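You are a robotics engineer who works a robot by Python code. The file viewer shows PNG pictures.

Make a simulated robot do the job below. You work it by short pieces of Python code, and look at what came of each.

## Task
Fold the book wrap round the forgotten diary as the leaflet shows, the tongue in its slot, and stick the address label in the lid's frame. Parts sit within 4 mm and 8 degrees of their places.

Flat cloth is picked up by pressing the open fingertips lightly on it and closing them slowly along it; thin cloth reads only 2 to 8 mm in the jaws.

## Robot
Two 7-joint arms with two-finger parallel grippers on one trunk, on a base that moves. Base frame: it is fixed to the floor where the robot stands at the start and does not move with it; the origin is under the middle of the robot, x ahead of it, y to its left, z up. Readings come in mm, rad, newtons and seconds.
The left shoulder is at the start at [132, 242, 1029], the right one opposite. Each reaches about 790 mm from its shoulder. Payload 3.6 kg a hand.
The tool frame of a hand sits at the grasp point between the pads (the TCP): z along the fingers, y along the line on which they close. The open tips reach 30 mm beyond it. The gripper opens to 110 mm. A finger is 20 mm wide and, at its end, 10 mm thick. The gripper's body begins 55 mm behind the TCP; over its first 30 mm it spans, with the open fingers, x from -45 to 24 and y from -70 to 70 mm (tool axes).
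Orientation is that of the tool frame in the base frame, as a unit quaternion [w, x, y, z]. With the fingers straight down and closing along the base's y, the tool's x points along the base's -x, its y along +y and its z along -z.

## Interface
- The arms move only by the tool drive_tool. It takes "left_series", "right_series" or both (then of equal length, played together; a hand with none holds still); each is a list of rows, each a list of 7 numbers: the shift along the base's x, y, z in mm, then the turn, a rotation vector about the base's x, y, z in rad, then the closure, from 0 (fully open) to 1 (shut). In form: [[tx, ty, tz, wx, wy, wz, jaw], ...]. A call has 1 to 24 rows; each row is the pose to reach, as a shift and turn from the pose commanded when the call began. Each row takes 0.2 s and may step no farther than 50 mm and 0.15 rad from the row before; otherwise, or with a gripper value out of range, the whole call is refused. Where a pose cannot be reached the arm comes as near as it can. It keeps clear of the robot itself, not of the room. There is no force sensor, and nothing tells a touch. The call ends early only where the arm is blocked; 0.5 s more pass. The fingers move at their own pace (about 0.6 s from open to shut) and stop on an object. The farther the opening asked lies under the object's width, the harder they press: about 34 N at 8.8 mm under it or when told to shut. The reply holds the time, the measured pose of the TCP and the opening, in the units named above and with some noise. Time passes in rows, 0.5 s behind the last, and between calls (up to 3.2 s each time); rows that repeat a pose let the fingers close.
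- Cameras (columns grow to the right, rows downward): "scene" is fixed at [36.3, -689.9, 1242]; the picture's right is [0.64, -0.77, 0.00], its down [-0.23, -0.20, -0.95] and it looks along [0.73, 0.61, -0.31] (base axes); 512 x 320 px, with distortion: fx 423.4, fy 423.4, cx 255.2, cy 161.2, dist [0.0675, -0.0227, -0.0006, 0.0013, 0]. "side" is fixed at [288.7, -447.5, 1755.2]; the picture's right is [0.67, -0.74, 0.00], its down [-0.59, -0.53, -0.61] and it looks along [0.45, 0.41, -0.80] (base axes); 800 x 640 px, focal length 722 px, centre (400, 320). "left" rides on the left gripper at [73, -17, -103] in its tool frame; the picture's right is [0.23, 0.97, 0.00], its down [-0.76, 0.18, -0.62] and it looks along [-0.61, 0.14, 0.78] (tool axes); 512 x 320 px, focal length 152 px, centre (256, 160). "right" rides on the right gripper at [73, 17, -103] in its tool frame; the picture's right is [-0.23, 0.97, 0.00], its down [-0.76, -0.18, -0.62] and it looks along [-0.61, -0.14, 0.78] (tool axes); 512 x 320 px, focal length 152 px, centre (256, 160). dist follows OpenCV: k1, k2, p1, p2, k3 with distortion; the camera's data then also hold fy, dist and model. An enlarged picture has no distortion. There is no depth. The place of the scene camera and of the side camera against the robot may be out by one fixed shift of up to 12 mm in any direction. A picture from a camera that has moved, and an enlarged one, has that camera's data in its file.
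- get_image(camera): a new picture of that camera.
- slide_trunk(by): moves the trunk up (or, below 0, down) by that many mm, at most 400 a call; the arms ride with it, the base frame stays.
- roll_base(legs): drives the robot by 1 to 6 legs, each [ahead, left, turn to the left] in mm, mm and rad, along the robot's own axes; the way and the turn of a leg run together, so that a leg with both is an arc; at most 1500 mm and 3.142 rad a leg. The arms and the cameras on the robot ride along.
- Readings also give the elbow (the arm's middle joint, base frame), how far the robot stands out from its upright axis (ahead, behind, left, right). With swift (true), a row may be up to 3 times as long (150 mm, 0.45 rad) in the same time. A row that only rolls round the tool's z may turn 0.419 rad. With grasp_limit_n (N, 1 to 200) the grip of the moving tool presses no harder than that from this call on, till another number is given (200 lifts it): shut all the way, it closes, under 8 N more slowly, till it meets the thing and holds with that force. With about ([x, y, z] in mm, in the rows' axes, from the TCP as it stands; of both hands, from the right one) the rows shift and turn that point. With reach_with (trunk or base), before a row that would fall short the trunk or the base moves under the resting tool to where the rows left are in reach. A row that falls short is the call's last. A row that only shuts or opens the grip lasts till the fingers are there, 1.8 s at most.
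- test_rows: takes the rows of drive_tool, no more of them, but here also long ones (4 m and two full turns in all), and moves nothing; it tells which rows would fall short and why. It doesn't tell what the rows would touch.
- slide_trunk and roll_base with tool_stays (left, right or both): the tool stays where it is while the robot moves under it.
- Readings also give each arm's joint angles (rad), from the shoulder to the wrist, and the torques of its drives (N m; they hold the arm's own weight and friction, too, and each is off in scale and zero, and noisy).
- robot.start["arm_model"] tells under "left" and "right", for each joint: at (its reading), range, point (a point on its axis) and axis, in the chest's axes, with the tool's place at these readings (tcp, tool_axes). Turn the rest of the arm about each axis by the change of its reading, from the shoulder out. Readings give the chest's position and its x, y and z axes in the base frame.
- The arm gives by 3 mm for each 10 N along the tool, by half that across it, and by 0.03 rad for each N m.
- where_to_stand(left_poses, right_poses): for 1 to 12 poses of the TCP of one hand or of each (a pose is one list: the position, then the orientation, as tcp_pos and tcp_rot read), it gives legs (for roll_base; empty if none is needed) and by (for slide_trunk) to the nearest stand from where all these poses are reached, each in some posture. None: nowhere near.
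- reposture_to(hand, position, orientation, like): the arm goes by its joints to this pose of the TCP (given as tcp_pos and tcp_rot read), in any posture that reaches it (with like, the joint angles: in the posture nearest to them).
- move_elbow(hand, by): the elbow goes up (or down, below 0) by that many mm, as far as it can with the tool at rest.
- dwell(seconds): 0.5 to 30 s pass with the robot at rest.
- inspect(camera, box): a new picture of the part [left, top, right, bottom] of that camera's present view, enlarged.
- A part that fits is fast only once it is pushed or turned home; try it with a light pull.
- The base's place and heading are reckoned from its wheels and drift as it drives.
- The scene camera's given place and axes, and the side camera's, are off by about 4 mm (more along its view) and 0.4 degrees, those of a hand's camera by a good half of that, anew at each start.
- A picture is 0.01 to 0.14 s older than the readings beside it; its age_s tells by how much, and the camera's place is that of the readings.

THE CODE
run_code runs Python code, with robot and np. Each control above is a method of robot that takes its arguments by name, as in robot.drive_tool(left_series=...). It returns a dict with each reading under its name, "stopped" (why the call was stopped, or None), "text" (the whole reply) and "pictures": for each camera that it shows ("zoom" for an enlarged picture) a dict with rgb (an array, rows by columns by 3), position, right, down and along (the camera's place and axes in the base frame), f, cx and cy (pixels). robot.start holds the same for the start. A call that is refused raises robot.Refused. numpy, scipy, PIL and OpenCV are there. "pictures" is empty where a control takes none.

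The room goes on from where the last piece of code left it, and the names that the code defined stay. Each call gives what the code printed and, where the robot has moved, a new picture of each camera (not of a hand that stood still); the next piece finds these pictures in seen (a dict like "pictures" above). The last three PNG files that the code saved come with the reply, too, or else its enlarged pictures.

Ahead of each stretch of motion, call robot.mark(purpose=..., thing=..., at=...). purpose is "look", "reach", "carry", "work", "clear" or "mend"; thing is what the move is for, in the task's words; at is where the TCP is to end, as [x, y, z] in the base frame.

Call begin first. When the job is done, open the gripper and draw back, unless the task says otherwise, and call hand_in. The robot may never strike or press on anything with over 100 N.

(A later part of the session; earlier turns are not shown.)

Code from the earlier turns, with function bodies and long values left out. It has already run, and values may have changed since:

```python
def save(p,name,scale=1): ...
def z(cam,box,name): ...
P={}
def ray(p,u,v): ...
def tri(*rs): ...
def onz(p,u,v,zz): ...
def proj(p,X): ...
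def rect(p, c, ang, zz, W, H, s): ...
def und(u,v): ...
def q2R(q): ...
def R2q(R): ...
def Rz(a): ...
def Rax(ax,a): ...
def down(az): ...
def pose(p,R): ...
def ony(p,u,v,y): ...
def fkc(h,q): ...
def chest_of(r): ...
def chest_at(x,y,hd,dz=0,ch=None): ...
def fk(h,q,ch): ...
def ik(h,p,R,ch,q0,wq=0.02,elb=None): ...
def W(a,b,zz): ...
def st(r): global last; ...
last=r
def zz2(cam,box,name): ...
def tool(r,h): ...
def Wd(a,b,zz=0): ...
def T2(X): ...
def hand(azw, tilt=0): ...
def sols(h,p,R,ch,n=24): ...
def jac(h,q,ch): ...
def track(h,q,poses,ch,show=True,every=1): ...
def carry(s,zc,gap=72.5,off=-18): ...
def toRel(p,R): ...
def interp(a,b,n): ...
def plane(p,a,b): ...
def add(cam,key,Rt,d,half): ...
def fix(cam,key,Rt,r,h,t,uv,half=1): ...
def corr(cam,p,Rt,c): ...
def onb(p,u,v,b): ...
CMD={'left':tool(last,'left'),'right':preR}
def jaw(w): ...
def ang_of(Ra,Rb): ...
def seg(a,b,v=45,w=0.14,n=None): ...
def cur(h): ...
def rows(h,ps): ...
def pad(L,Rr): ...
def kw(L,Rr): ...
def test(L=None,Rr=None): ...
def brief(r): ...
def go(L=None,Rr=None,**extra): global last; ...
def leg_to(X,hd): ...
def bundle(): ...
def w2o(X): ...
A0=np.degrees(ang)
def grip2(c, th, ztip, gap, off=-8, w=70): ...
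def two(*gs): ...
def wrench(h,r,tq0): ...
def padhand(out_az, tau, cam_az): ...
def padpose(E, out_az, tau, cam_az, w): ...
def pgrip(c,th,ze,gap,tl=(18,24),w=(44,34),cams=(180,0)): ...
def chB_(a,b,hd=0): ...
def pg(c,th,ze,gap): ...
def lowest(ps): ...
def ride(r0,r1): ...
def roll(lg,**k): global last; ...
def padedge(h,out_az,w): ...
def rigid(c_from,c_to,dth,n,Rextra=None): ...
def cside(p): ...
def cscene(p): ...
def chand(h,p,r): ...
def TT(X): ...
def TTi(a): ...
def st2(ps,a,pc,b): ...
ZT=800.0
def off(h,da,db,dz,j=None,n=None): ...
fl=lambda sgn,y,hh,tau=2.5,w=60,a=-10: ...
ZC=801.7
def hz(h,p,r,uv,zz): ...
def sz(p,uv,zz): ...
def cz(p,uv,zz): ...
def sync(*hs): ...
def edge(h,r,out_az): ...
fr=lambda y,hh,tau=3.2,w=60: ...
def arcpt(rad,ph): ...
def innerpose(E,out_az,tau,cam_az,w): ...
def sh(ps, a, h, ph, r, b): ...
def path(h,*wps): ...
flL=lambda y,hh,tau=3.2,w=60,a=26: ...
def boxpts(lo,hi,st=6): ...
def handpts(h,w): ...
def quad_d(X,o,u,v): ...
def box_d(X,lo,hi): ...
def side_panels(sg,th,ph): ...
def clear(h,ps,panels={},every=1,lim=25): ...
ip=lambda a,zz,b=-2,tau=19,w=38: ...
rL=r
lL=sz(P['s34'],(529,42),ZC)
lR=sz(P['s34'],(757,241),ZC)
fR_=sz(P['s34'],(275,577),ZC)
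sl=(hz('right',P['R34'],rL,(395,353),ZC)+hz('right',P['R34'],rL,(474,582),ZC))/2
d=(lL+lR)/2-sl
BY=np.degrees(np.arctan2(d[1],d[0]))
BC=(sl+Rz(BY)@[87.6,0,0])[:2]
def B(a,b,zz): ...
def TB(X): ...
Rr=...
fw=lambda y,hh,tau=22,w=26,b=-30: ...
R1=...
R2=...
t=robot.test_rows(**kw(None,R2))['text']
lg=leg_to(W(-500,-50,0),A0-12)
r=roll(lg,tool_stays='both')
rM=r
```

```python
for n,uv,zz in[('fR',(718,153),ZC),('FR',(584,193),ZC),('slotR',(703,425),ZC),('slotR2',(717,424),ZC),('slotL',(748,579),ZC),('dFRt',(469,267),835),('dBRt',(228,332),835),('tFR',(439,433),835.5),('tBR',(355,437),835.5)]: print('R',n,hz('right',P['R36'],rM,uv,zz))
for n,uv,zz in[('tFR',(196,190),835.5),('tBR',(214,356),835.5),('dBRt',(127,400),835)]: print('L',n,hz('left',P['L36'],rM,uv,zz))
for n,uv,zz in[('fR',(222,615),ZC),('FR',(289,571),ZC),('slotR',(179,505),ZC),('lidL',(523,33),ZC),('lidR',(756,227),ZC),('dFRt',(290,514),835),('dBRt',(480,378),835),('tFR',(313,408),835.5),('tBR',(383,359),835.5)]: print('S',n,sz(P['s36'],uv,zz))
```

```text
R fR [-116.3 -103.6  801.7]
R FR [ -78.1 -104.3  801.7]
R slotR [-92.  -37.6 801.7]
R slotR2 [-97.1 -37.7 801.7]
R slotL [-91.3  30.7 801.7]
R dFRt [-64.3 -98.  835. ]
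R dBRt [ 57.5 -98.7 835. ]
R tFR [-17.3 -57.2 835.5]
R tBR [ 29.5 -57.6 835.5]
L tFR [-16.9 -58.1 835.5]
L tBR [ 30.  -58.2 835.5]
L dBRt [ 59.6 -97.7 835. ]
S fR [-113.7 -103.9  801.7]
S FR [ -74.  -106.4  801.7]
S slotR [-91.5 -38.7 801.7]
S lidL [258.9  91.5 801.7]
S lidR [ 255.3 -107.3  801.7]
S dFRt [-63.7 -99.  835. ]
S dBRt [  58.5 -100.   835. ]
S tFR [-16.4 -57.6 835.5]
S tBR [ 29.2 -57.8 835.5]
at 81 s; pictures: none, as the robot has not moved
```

```python
robot.mark(purpose='mend',thing='book wrap',at=[float(v) for v in ip(-117,797.5)[0]])
Rr=path('right',ip(-94,812,-8,20,36)+(2,),ip(-94,803,-4)+(1,),ip(-94,797.5,-4)+(1,),ip(-118,797.5,-4)+(6,))
L=path('left',off('left',0,0,0,n=5),off('left',-17,0,0.5,n=5))
r=go(L,Rr);rN=r
P['R37']=zz2('right',[130,20,370,180],'c.png')
P['s37']=zz2('side',[200,220,480,440],'b.png')
```

```text
left tcp [ 10.4  51.2 875.1] dev [1.4 0.1 1.7] rot dev 0.3 w 34.4 [ 0.47  0.05 -0.02  1.68  2.44  2.57  2.46] elb [-251.   164.1  952.9]
right tcp [-140.5   -5.4  822. ] dev [ 5.2 -1.4  2.3] rot dev 0.8 w 39.6 [ 0.83 -0.08 -1.54  1.55  1.   -1.92  0.42] elb [-278.4 -286.9 1001.9]
at 83 s; pictures: scene, right, left, side, c.png, b.png
```

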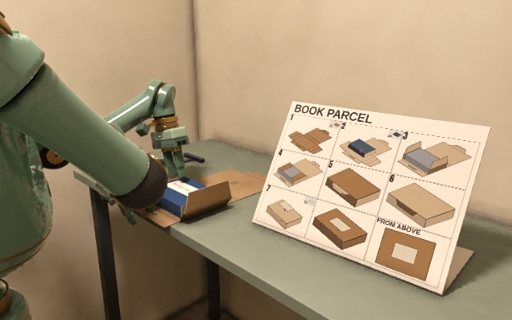

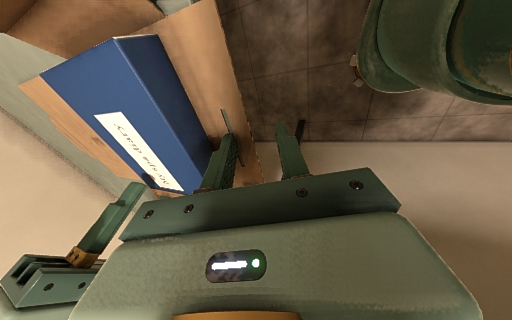

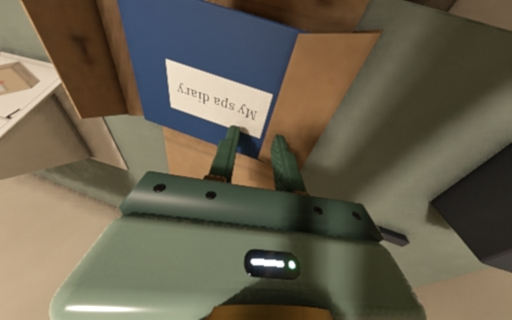

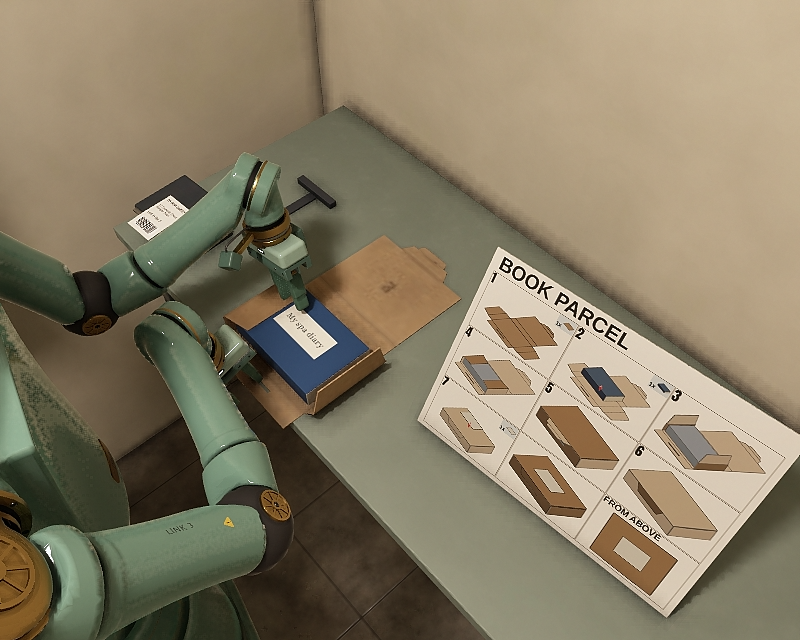

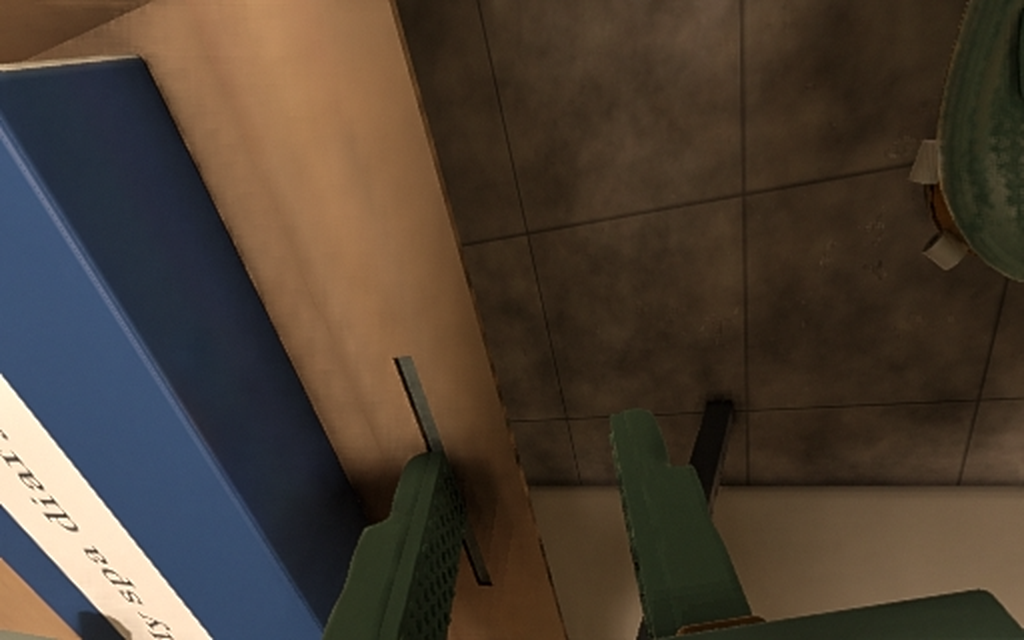

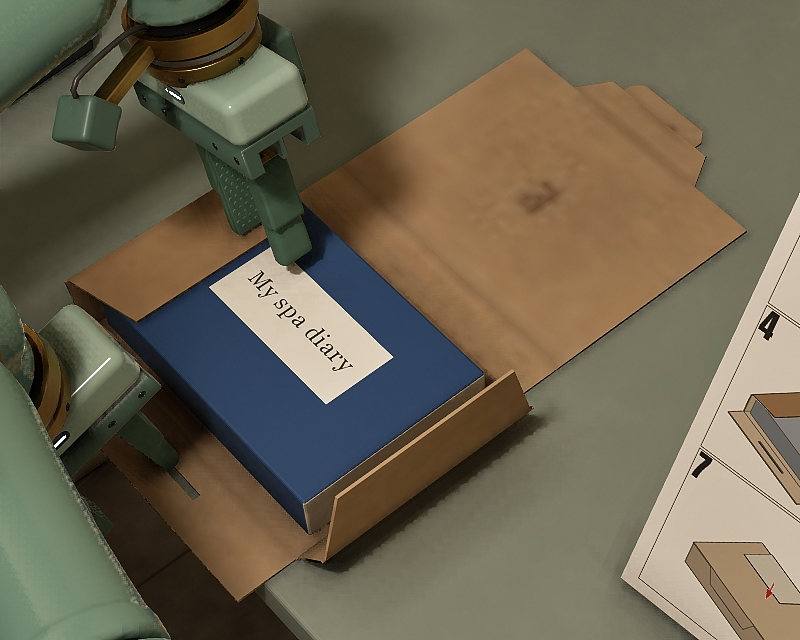

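```python
lL=sz(P['s37'],(526,49),ZC);lR=sz(P['s37'],(746,232),ZC)
sl=(hz('right',P['R37'],rN,(393,358),ZC)+hz('right',P['R37'],rN,(479,585),ZC))/2
d=(lL+lR)/2-sl;BY=np.degrees(np.arctan2(d[1],d[0]));BC=(sl+Rz(BY)@[87.6,0,0])[:2];print(BC,BY,TB(hz('right',P['R37'],rN,(500,415),ZC)),B(-110.3,-10,0))
fw=lambda y,hh,tau=40,w=32,b=-10: padpose(B(-72.3-y,b,ZT+hh),180+BY,tau,-90+BY,w)
w1=[off('right',4,0,6),fw(44,-11,32,34)+(2,),fw(31,-14,40)+(2,),fw(29,-11,40)+(1,),fw(28.3,-2,40)+(2,),fw(26.5,9,40)+(2,)]
w2=[fw(22,19,40)+(1,),fw(15,25.5,38)+(1,),fw(6,29,34)+(1,),fw(-4,29,30)+(1,)]
R2=path('right',*w1,*w2);clear('right',R2,{},lim=8)
t=robot.test_rows(**kw(None,R2))['text'];print(t)
if 'every row' in t:
    robot.mark(purpose='work',thing='front wall of the book wrap',at=[float(v) for v in R2[-1][0]])
    r=go(None,path('right',*w1));print(TB(edge('right',r,180)))
    P['c38']=zz2('scene',[115,165,235,240],'b.png')
    P['R38']=zz2('right',[150,20,390,170],'c.png')
```

```text
[-19.1  -5.1] -0.754511296800258 [-109.8  -19.6  801.7] [-129.5  -13.7    0. ]
0 [-141.7   -4.   825.7] f-/table 4
1 [-139.3   -8.8  824.6] f-/table 5
2 [-137.   -13.6  823.5] f-/table 7
3 [-133.2  -13.6  821.4] f-/table 7
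4 [-129.5  -13.7  819.3] f+/table 7 f-/table 7
5 [-127.5  -13.7  822.3] f+/table 5
6 [-127.2  -13.7  826.8] f+/table 5
7 [-126.8  -13.7  831.3] f+/table 5
8 [-125.9  -13.7  836.8] f+/table 5 f-/diary 8
9 [-125.   -13.7  842.3] f-/diary 7
10 [-120.5  -13.8  852.3] 
11 [-112.3  -13.9  859. ] 
12 [-101.   -14.1  862.8] 
13 [-88.6 -14.2 863. ] 
every row is in reach
left tcp [ 11.3  52.7 875.1] dev [2.3 1.6 1.7] rot dev 0.4 w 34.3 [ 0.48  0.05 -0.02  1.68  2.44  2.57  2.46] elb [-250.9  162.1  952.1]
right tcp [-122.5  -15.3  837.4] dev [ 2.5 -1.6 -4.9] rot dev 0.3 w 32.5 [ 0.84 -0.04 -1.67  1.65  0.65 -1.9   0.56] elb [-280.1 -294.8  999.4]
[-96.6 -11.6 803.9]
at 86 s; pictures: scene, right, side, b.png, c.png
```

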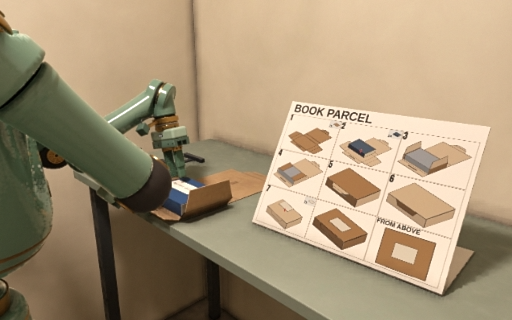

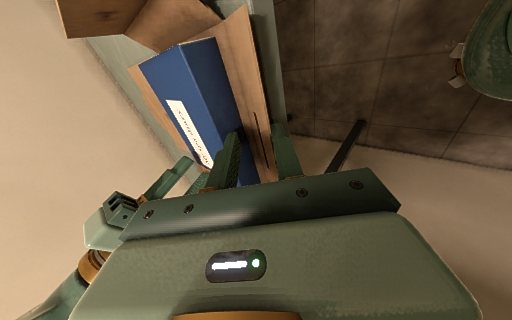

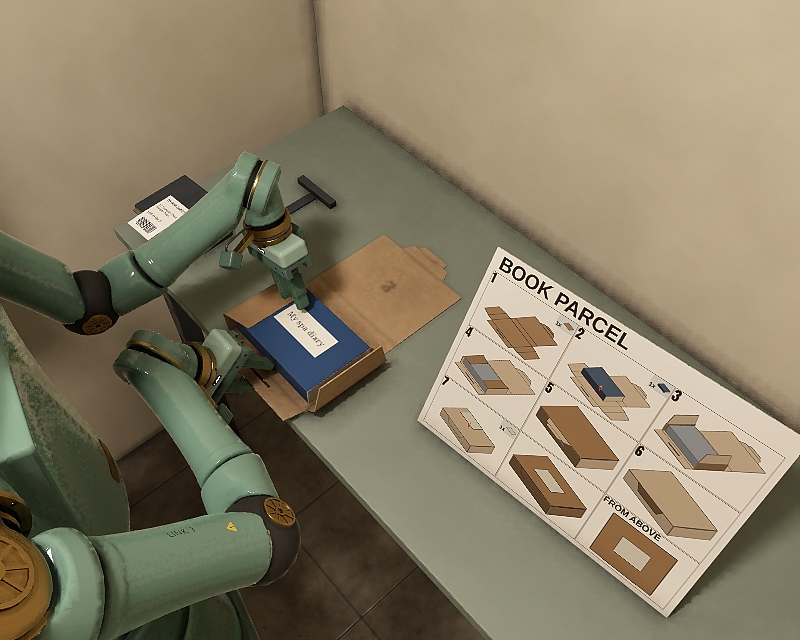

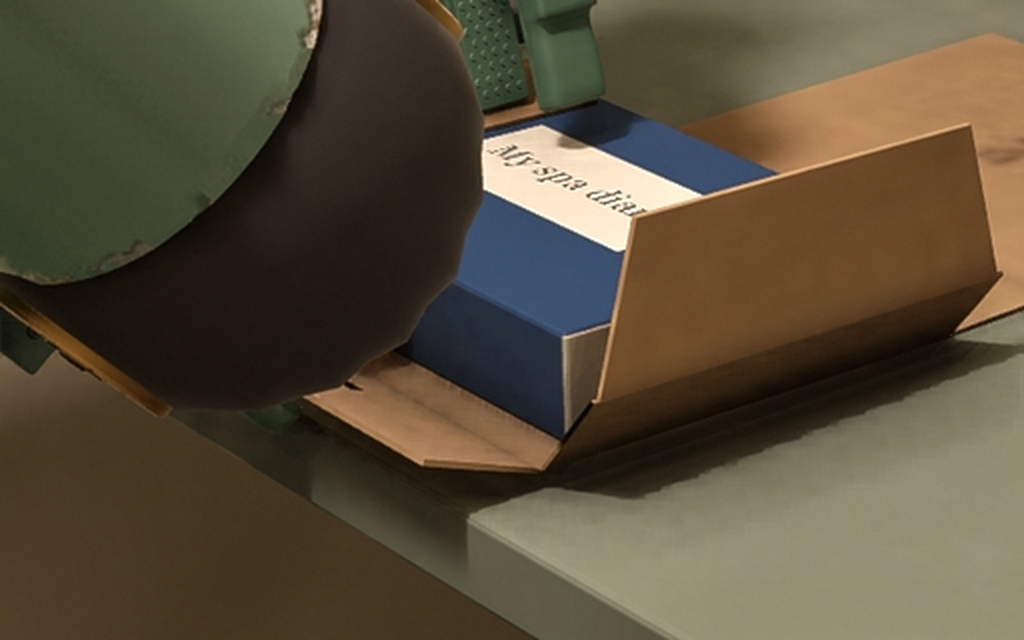

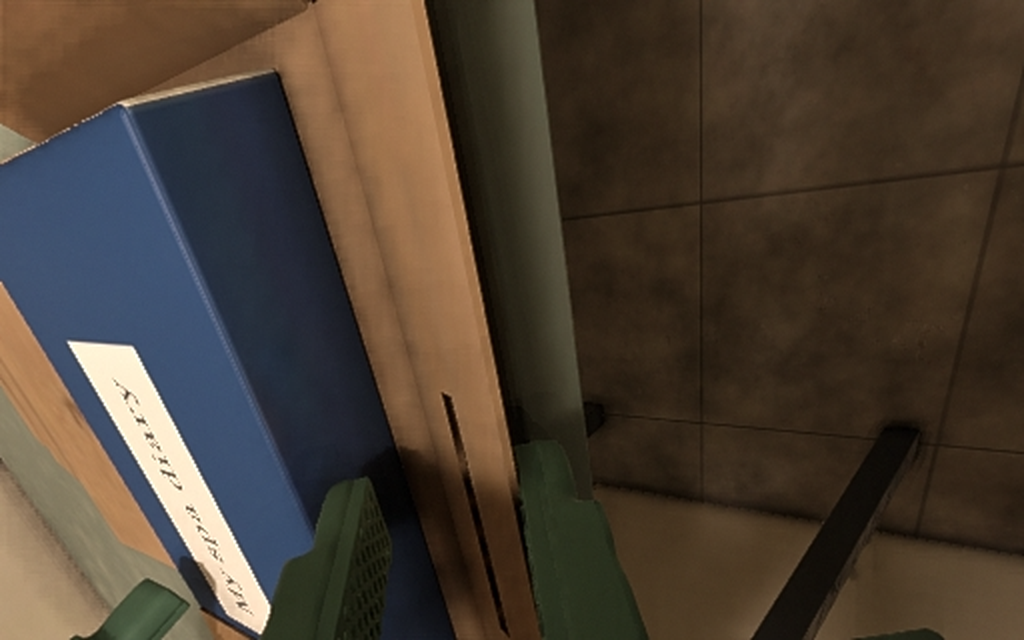

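```python
P['s38']=zz2('side',[255,340,375,440],'a.png')
print(last['right_joint torques'])
```

```text
[10.93, -6.11, 7.42, 3.53, -1.28, -0.83, 0.1]
at 86 s; pictures: a.png
```

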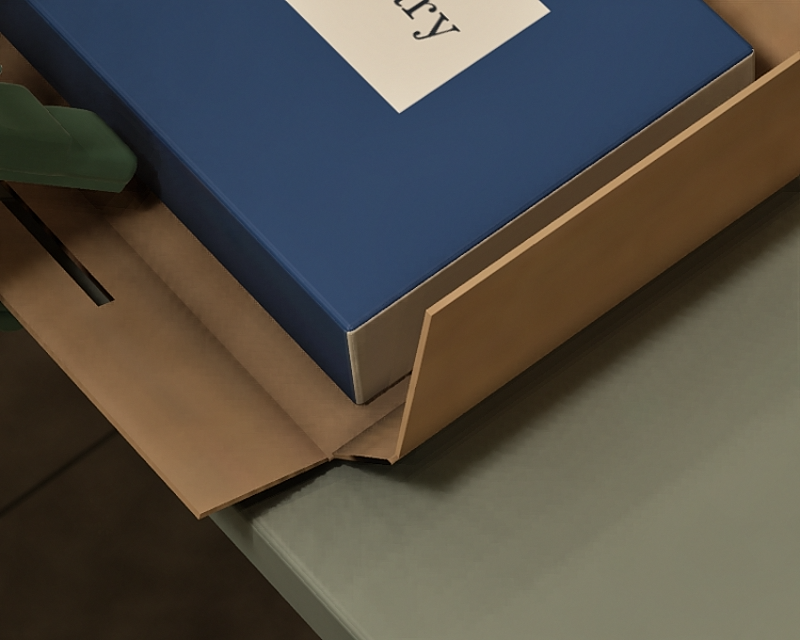

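```python
for n,a,b in[('fR',(199,515),(424,461)),('FR',(330,457),(542,468)),('dFRt',(349,332),(563,337)),('dFRb',(360,404),(568,437))]:
    x,e=st2(P['s38'],a,P['c38'],b);print(n,TB(x),e)
```

```text
fR [-105.3 -100.8  820.9] 0.2
FR [ -69.8 -101.2  807. ] 0.4
dFRt [-55.7 -94.4 839.2] 0.1
dFRb [-57.1 -95.9 810.2] 0.0
at 86 s; pictures: none, as the robot has not moved
```

```python
Rr=path('right',fw(22,16,40)+(2,),fw(15,23.5,38)+(1,),fw(7,28.5,35)+(1,),fw(-2,30,31)+(2,))
L=path('left',off('left',0,0,-2.5,n=1))
r=go(L,Rr);print(TB(edge('right',r,180)),r['right_joint torques']);rO=r
P['c39']=zz2('scene',[115,165,235,240],'b.png')
P['s39']=zz2('side',[255,340,375,440],'a.png')
```

```text
left tcp [ 11.4  52.1 874. ] dev [2.4 1.  3.1] rot dev 0.6 w 34.4 [ 0.47  0.05 -0.02  1.68  2.44  2.56  2.46] elb [-250.2  163.3  953.1]
right tcp [-89.9 -15.9 862.5] dev [ 1.3 -1.7 -1.5] rot dev 0.4 w 32.5 [ 0.91 -0.07 -1.52  1.58  0.88 -1.9   0.41] elb [-263.3 -293.2 1016.2]
[-69.4 -11.8 828.4] [12.34, -6.12, 7.55, 2.88, -1.19, -0.46, 0.13]
at 87 s; pictures: scene, right, side, b.png, a.png
```

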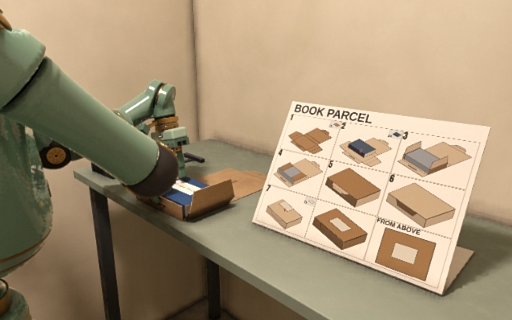

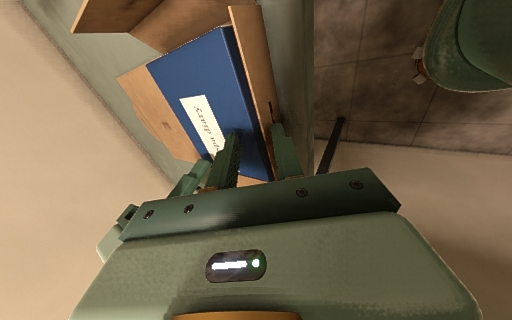

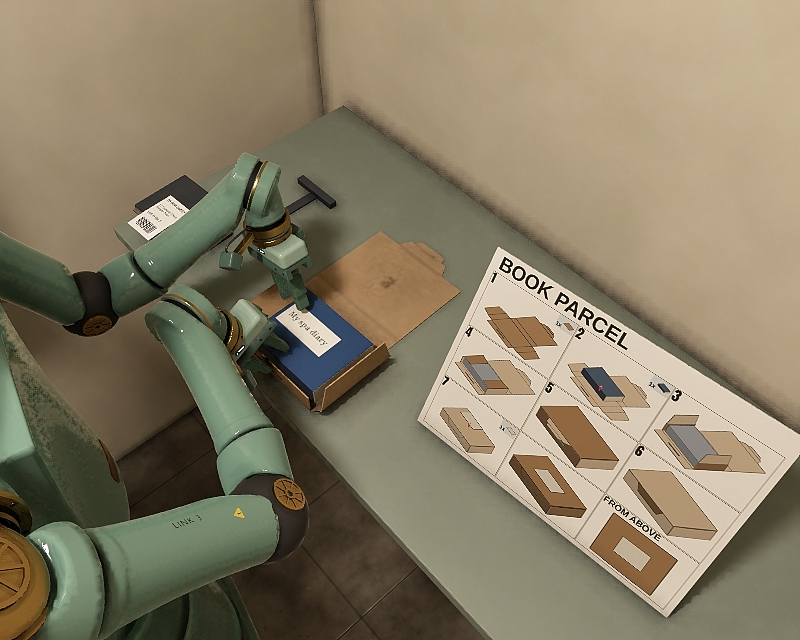

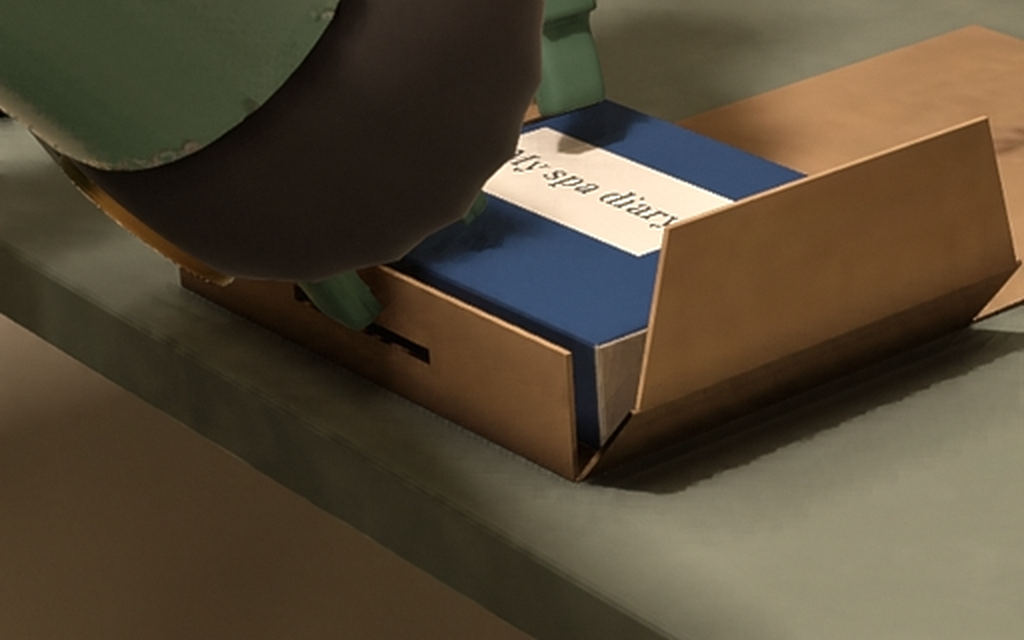

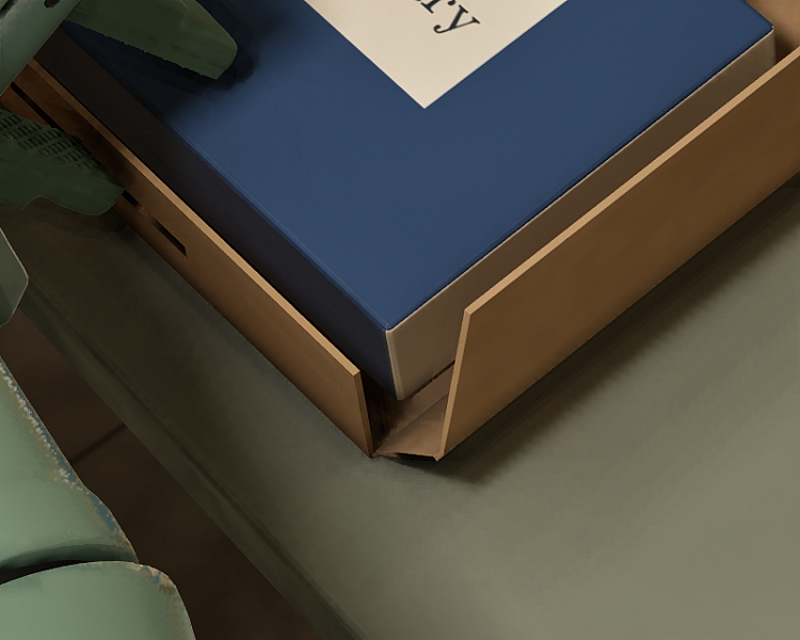

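```python
for n,a,b in[('fRtop',(357,374),(569,351)),('fRbot',(371,458),(577,481)),('slotRtop',(184,246),(429,348)),('slotRbot',(187,257),(430,364)),('dFRt',(388,331),(596,346)),('dFRb',(399,402),(600,447)),('RwallTop',(439,459),(634,411)),('RflapF',(467,313),(667,228))]:
    x,e=st2(P['s39'],a,P['c39'],b);print(n,x,e)
P['s40']=zz2('side',[200,220,480,440],'b.png')
P['L40']=zz2('left',[110,0,410,190],'c.png')
```

```text
fRtop [ -81.8 -109.7  840.3] 0.1
fRbot [ -81.7 -109.2  801.5] 0.3
slotRtop [-84.7 -43.6 821.1] 0.1
slotRbot [-84.7 -43.6 816.1] 0.1
dFRt [ -67.9 -102.4  835.2] 0.1
dFRb [ -69.  -103.3  805.4] 0.2
RwallTop [ -78.7 -134.3  829.9] 0.0
RflapF [ -65.3 -134.4  878.5] 0.2
at 87 s; pictures: b.png, c.png
```

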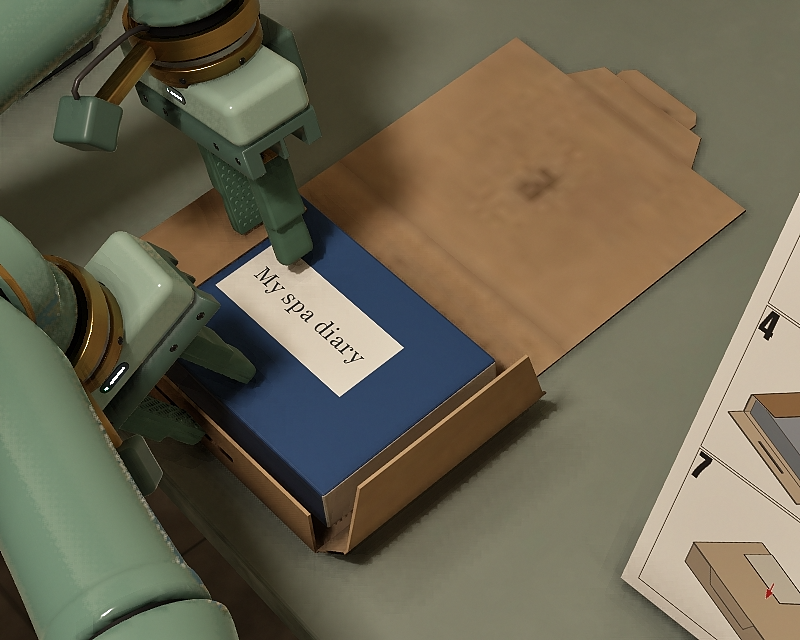

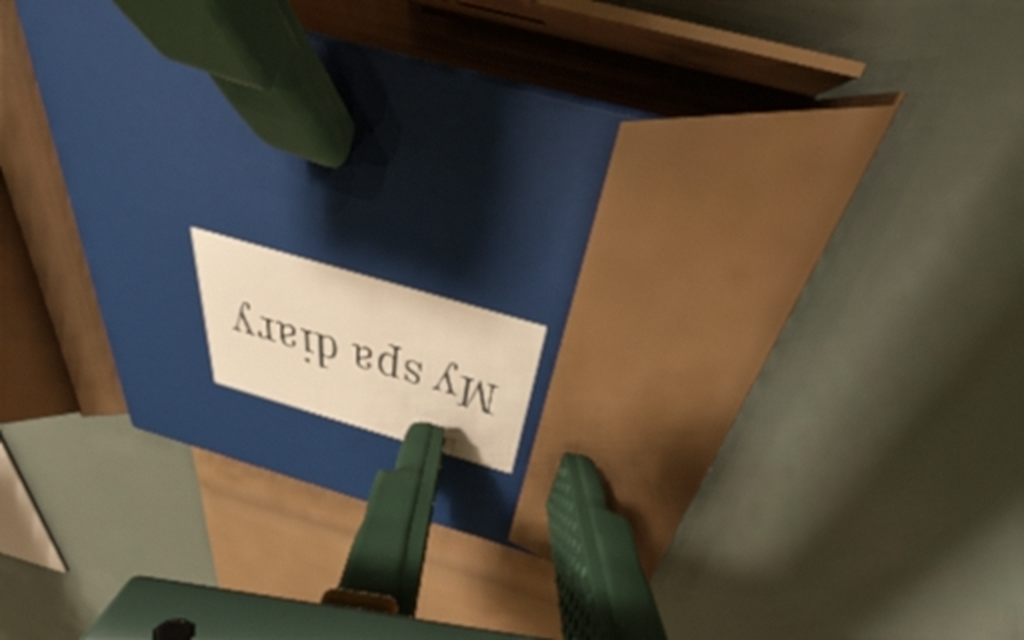

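```python
lL=sz(P['s40'],(517,38),ZC);lR=sz(P['s40'],(745,211),ZC);fRb=np.array([-81.7,-109.2,801.7]);print(lL,lR)
d=lR-fRb;BY=np.degrees(np.arctan2(d[1],d[0]));BC=((lL+lR)/2-Rz(BY)@[260.5,0,0])[:2];print(BC,BY,TB(fRb),TB([-67.9,-102.4,835]),TB([-84.7,-43.6,821]))
for n,uv,zz in[('LflapF',(621,123),837),('LflapB',(510,539),837),('LwallT',(903,93),838),('fLtop',(865,63),840.3)]: print(n,TB(hz('left',P['L40'],rO,uv,zz)))
def hold(a,b,hh,pitch,w=110):
    # camera beneath; (a,b,h): midway between the fingertips' lower corners, box frame
    R=hand(180+BY,pitch);return (W(*B(a,b,ZT+hh))-R@np.array([10,0,30.]),R,jaw(w))
def panel(o,u,v): M=Rz(BY);return (B(*o),M@np.array(u,float),M@np.array(v,float))
def cs_(t): return np.cos(np.radians(t)),np.sin(np.radians(t))
def side_panels(sg,th,ph):
    c,s=cs_(th);u=36.5*np.array([0,sg*c,s]);c,s=cs_(ph);v=49.5*np.array([0,sg*c,s]);o=np.array([-71,sg*100,801.])
    return [panel(o,[142,0,0],u),panel(o+u+[7,0,0],[128,0,0],v)]
def front_panel(th): c,s=cs_(th);return [panel([-72.5,-100,801],[0,200,0],[-39*c,0,39*s])]
hy=lambda y,hh,pitch=52,a=-42: hold(a,-(100+y)+55,hh,pitch)
wa=[off('right',-12,0,8,n=1),off('right',-38,-10,30,jaw(40),n=1),hold(-95,-78,66,50),hy(37,62)]
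wb=[hy(12,66)+(1,),hy(-8,68)+(1,),hy(-23,65,55)+(1,),hy(-35,55,58,-44)+(1,),hy(-42,46,61,-46)+(1,),hy(-45,40,64,-47)+(1,),hy(-45,36.5,65,-47)+(1,)]
Rr=path('right',*wa);print(len(Rr));clear('right',Rr,{'Rflap':side_panels(-1,49,90),'front':front_panel(47),'Lflap':side_panels(1,90,181)},lim=12)
Rr=path('right',*wa,*wb);print(len(Rr));print(robot.test_rows(**kw(None,Rr[:24]))['text'])
q=track('right',last['right_joint angles'],[(p,R) for p,R,j in Rr],chest_of(last),every=4)
```

```text
[245.3 102.  801.7] [251.7 -96.3 801.7]
[-11.8  -7.2] 2.2071711885951686 [-73.8 -99.2 801.7] [-59.8 -93.  835. ] [-74.3 -33.6 821. ]
LflapF [-57.4  58.7 837. ]
LflapB [ 57.2  59.  837. ]
LwallT [-71.1 108.  838. ]
fLtop [-73.4  98.8 840.3]
16
0 [-103.2  -14.2  872. ] f+/front 3
1 [-129.2  -24.2  894. ] 
2 [-128.5  -29.6  893.9] 
3 [-127.7  -35.1  893.8] 
4 [-127.   -40.5  893.7] 
5 [-126.2  -45.9  893.6] 
6 [-125.5  -51.4  893.5] 
7 [-124.7  -56.8  893.4] 
8 [-124.   -62.2  893.4] 
9 [-123.2  -67.7  893.3] 
10 [-122.5  -73.1  893.2] 
11 [-121.7  -78.6  893.1] 
12 [-121.  -84.  893.] 
13 [-120.2  -89.4  892.9] 
14 [-94.1 -90.4 890.6] f-/Rflap 11
15 [-68.1 -91.4 888.3] 
23
every row is in reach
r 0 err 0.0 [ 0.89 -0.06 -1.51  1.64  0.9  -1.98  0.46] elb [-265.9 -294.4 1015.5] wr [-201.1  -12.9 1034.9]
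r 4 err 0.0 [ 0.77  0.06 -1.43  1.89  0.79 -2.06  0.8 ] elb [-297.4 -326.6  988.8] wr [-236.   -50.2 1049.1]
r 8 err 0.0 [ 0.64  0.14 -1.36  1.97  0.53 -1.92  1.14] elb [-333.8 -346.1  966.6] wr [-250.3  -77.4 1034.6]
r 12 err 0.0 [ 0.5   0.18 -1.28  2.    0.26 -1.81  1.5 ] elb [-374.  -350.6  947.4] wr [-263.2  -92.9 1018.8]
r 16 err 0.0 [ 0.57  0.09 -1.25  1.8   0.19 -1.68  1.58] elb [-346.7 -326.5  956.6] wr [-218.7  -72.2 1009.4]
r 20 err 0.0 [ 0.56 -0.02 -1.42  1.6  -0.1  -1.57  1.75] elb [-347.7 -289.8  954.6] wr [-245.1  -19.2  961.4]
r 22 err 0.0 [ 0.55 -0.02 -1.47  1.54 -0.21 -1.53  1.83] elb [-350.1 -289.1  953.4] wr [-253.8  -16.5  938.6]
at 87 s; pictures: scene, side
```

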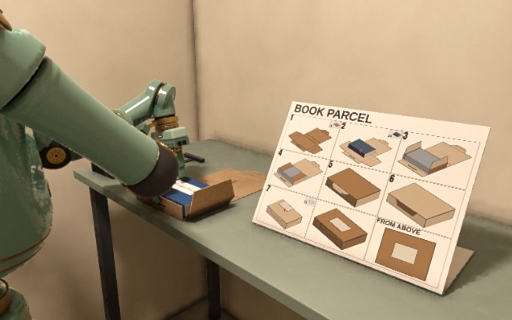

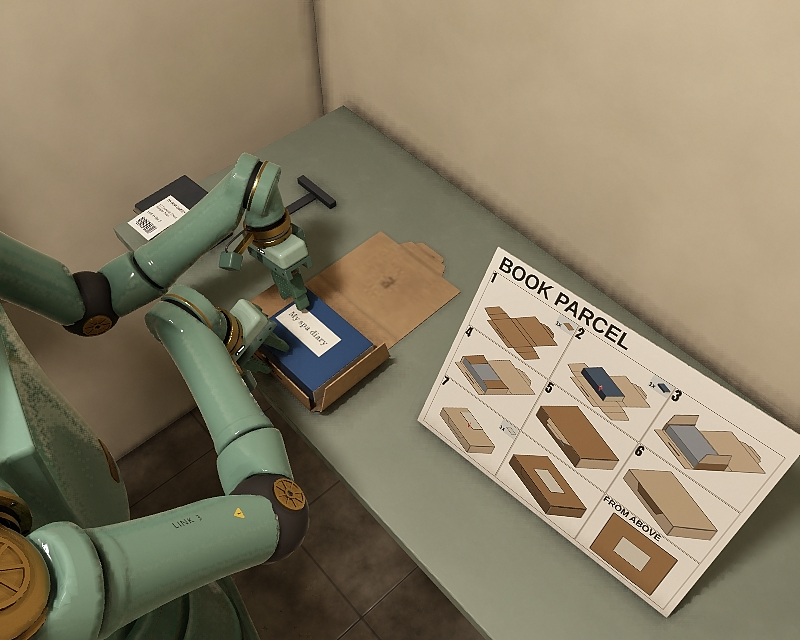

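```python
Rr=path('right',*wa);L=path('left',off('left',0,0,1.5,n=1),off('left',0.3,-9,1.5,n=4))
robot.mark(purpose='reach',thing='right side flap',at=[float(v) for v in Rr[-1][0]])
r=go(L,Rr);rP=r
P['R41']=zz2('right',[80,20,440,245],'a.png')
P['s41']=zz2('side',[215,270,415,430],'b.png')
P['c41']=zz2('scene',[115,150,245,235],'c.png')
```

```text
left tcp [ 12.8  43.2 873.9] dev [3.5 1.1 1.5] rot dev 0.3 w 34.5 [ 0.48  0.03 -0.03  1.67  2.42  2.57  2.47] elb [-249.9  155.9  955.6]
right tcp [-65.7 -93.1 887.5] dev [ 2.3 -1.7 -0.8] rot dev 0.3 w 110.0 [ 0.57  0.16 -1.24  1.85  0.21 -1.64  1.56] elb [-350.3 -352.3  955.9]
at 91 s; pictures: scene, right, left, side, a.png, b.png, c.png
```

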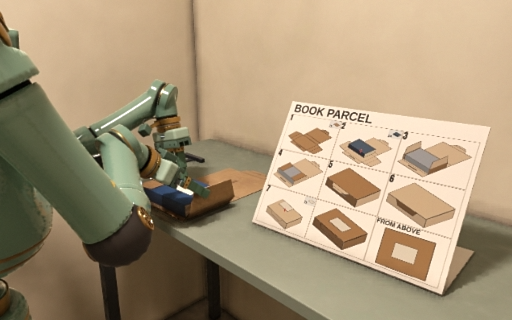

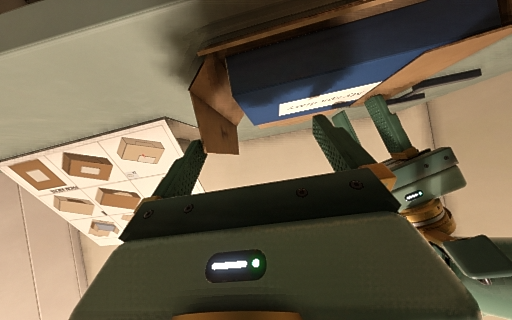

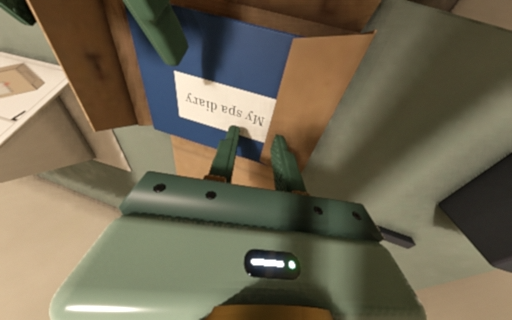

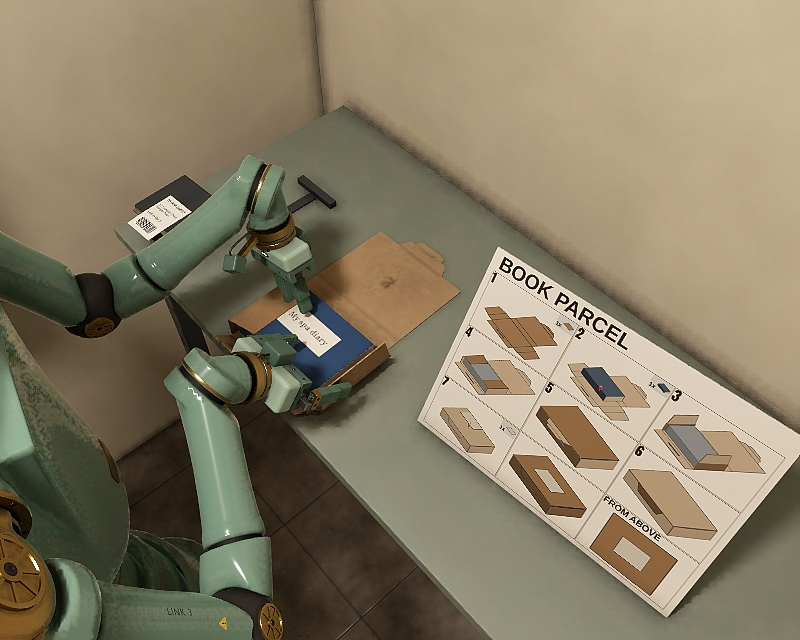

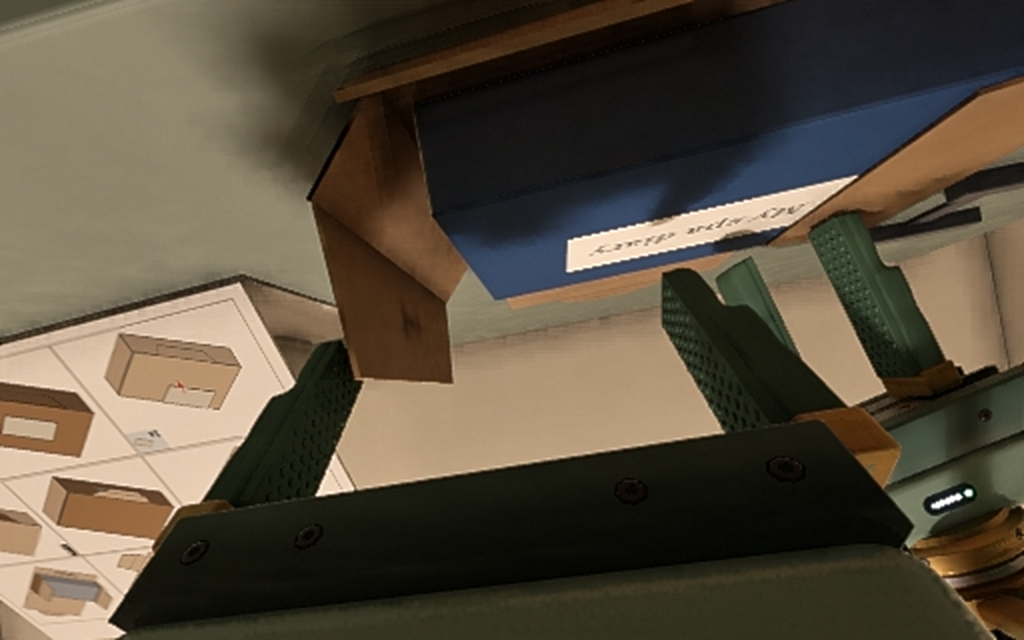

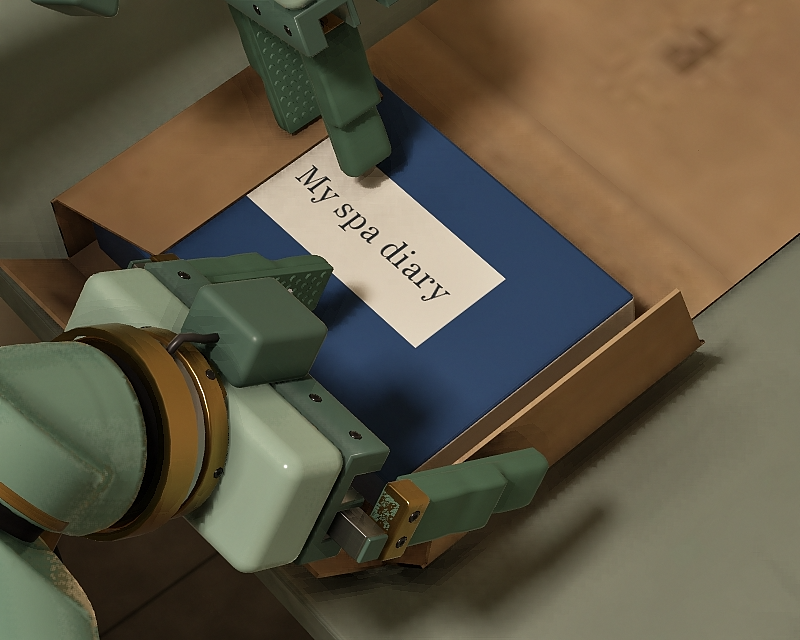

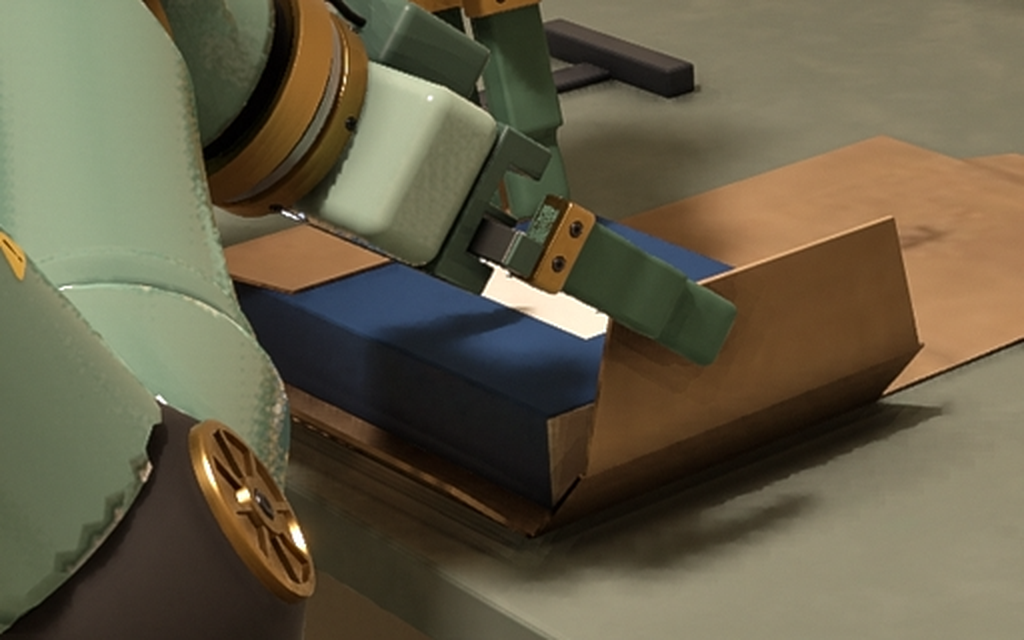

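```python
e=TB(sz(P['s41'],(161,254),837));print(e,TB(sz(P['s41'],(52,202),838)),TB(sz(P['s41'],(505,279),835.5)))
if e[1]<54:
    Rr=path('right',*wb);robot.mark(purpose='work',thing='side flaps of the book wrap',at=[float(v) for v in Rr[-1][0]])
    r=go(None,Rr);rQ=r
    P['R42']=zz2('right',[80,20,440,245],'a.png')
    P['s42']=zz2('side',[215,270,415,430],'b.png')
    P['c42']=zz2('scene',[115,150,245,235],'c.png')
```

```text
[-56.   50.8 837. ] [-71.6 100.8 838. ] [ 33.  -51.6 835.5]
left tcp [ 12.8  43.3 873.9] dev [3.5 1.2 1.5] rot dev 0.3 w 34.5 [ 0.48  0.03 -0.03  1.67  2.42  2.57  2.47] elb [-251.5  156.1  953. ]
right tcp [-79.5  -9.9 859.5] dev [ 2.2 -0.1  1.3] rot dev 0.3 w 110.0 [ 0.55 -0.02 -1.46  1.54 -0.22 -1.52  1.83] elb [-353.  -288.4  953. ]
at 92 s; pictures: scene, right, side, a.png, b.png, c.png
```

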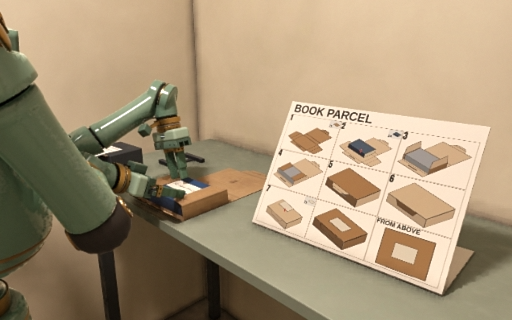

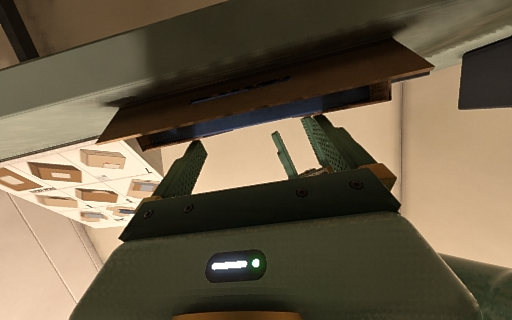

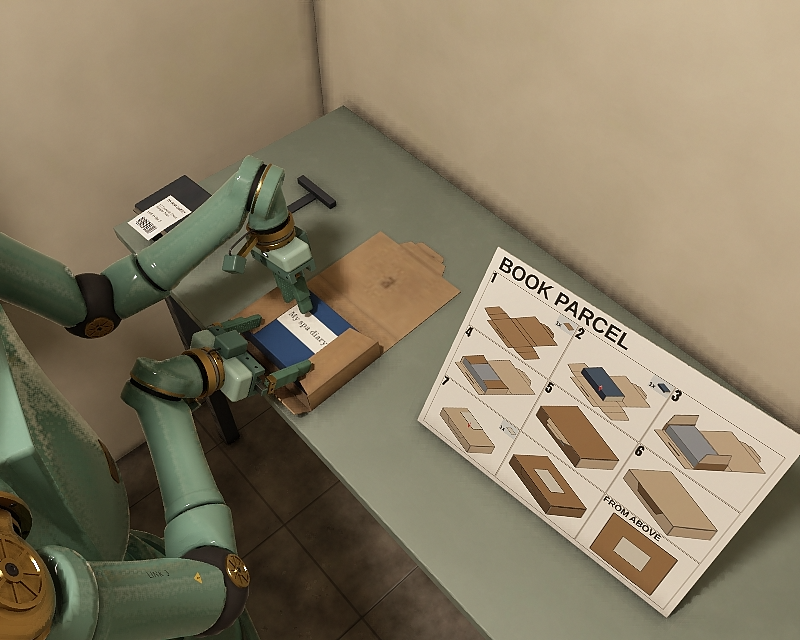

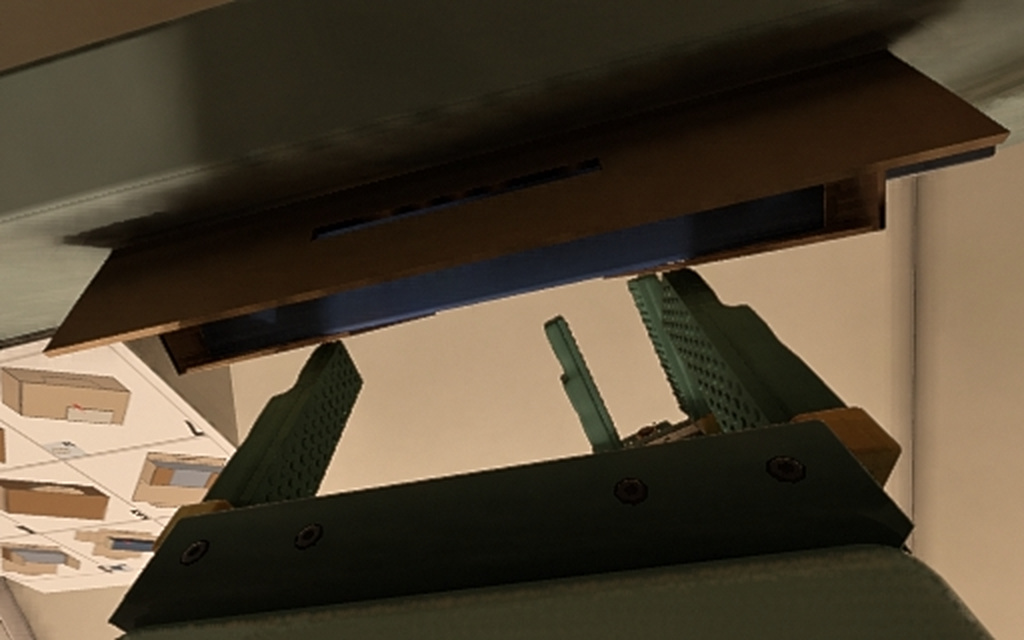

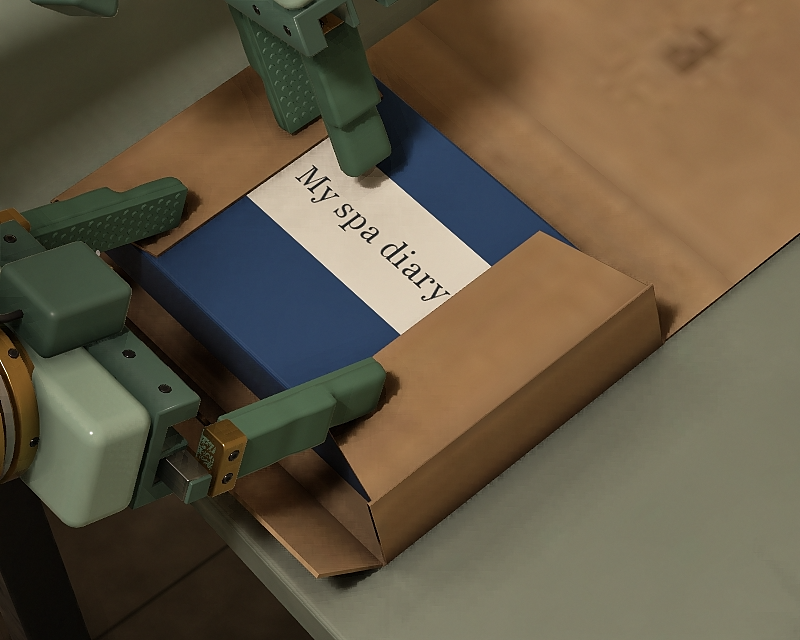

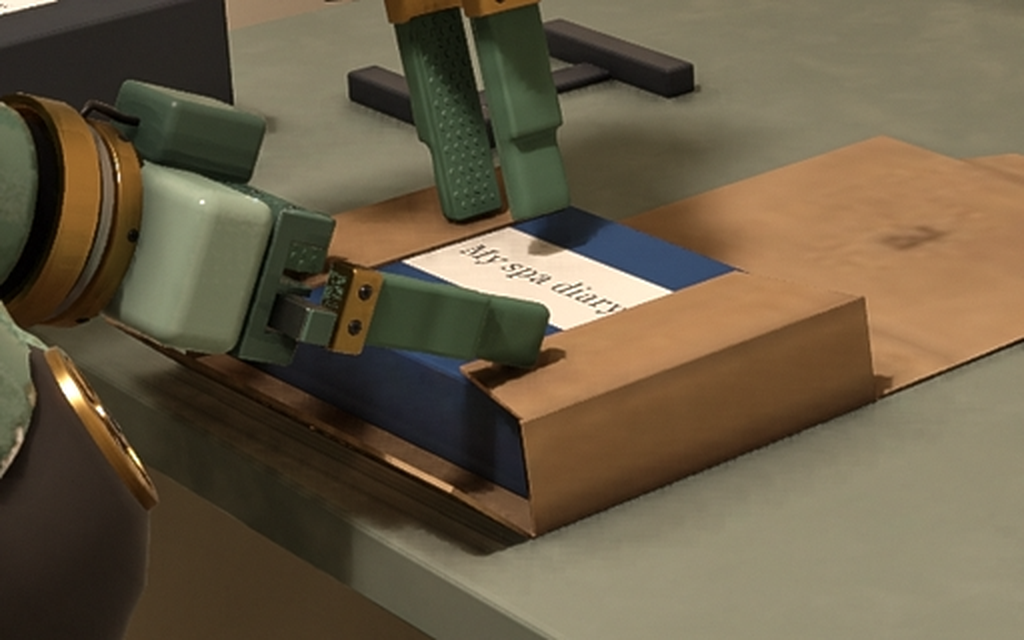

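```python
import inspect as _ins
print(last.keys())
print(last['text'][:3000])
P['s']=zz2('side',[250,150,650,470],'a.png')
P['c']=zz2('scene',[130,60,386,220],'b.png')
```

```text
dict_keys(['stopped', 'text', 'time', 'left_tcp_pos', 'left_tcp_rot', 'left_grip_width', 'left_joint angles', 'left_joint torques', 'left_elbow', 'right_tcp_pos', 'right_tcp_rot', 'right_grip_width', 'right_joint angles', 'right_joint torques', 'right_elbow', "right joints allow a turn about the tool's z of", 'trunk travel left (down, up)', 'robot x, y, heading', 'stands out', 'chest position', 'chest axes', 'pictures'])
time: 92.4
left_tcp_pos: [729.5, 158.3, 873.9]
left_tcp_rot: [-0.004, 0.047, 0.99, -0.13]
left_grip_width: 34.5
left_joint angles: [0.482, 0.03, -0.031, 1.669, 2.423, 2.567, 2.468]
left_joint torques: [11.87, -0.29, -0.47, 3.08, 0.26, 0.33, -0.01]
left_elbow: [477.6, 296.5, 953.0]
right_tcp_pos: [632.5, 114.4, 859.5]
right_tcp_rot: [0.539, 0.024, 0.842, -0.016]
right_grip_width: 110.0
right_joint angles: [0.552, -0.024, -1.464, 1.543, -0.22, -1.524, 1.827]
right_joint torques: [4.93, -4.75, 2.62, 2.59, 0.11, 0.0, 0.16]
right_elbow: [332.9, -135.8, 953.0]
right joints allow a turn about the tool's z of: [1.222, -5.934]
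trunk travel left (down, up): [-348.0, 415.0]
robot x, y, heading: [212.1, 116.4, -0.302]
stands out: [528.0, 322.0, 299.0, 297.0]
chest position: [248.0, 105.5, 1234.5]
chest axes: [[0.9486, -0.2977, -0.1076], [0.2995, 0.9541, 0.0001], [0.1026, -0.0323, 0.9942]]
at 92 s; pictures: a.png, b.png
```

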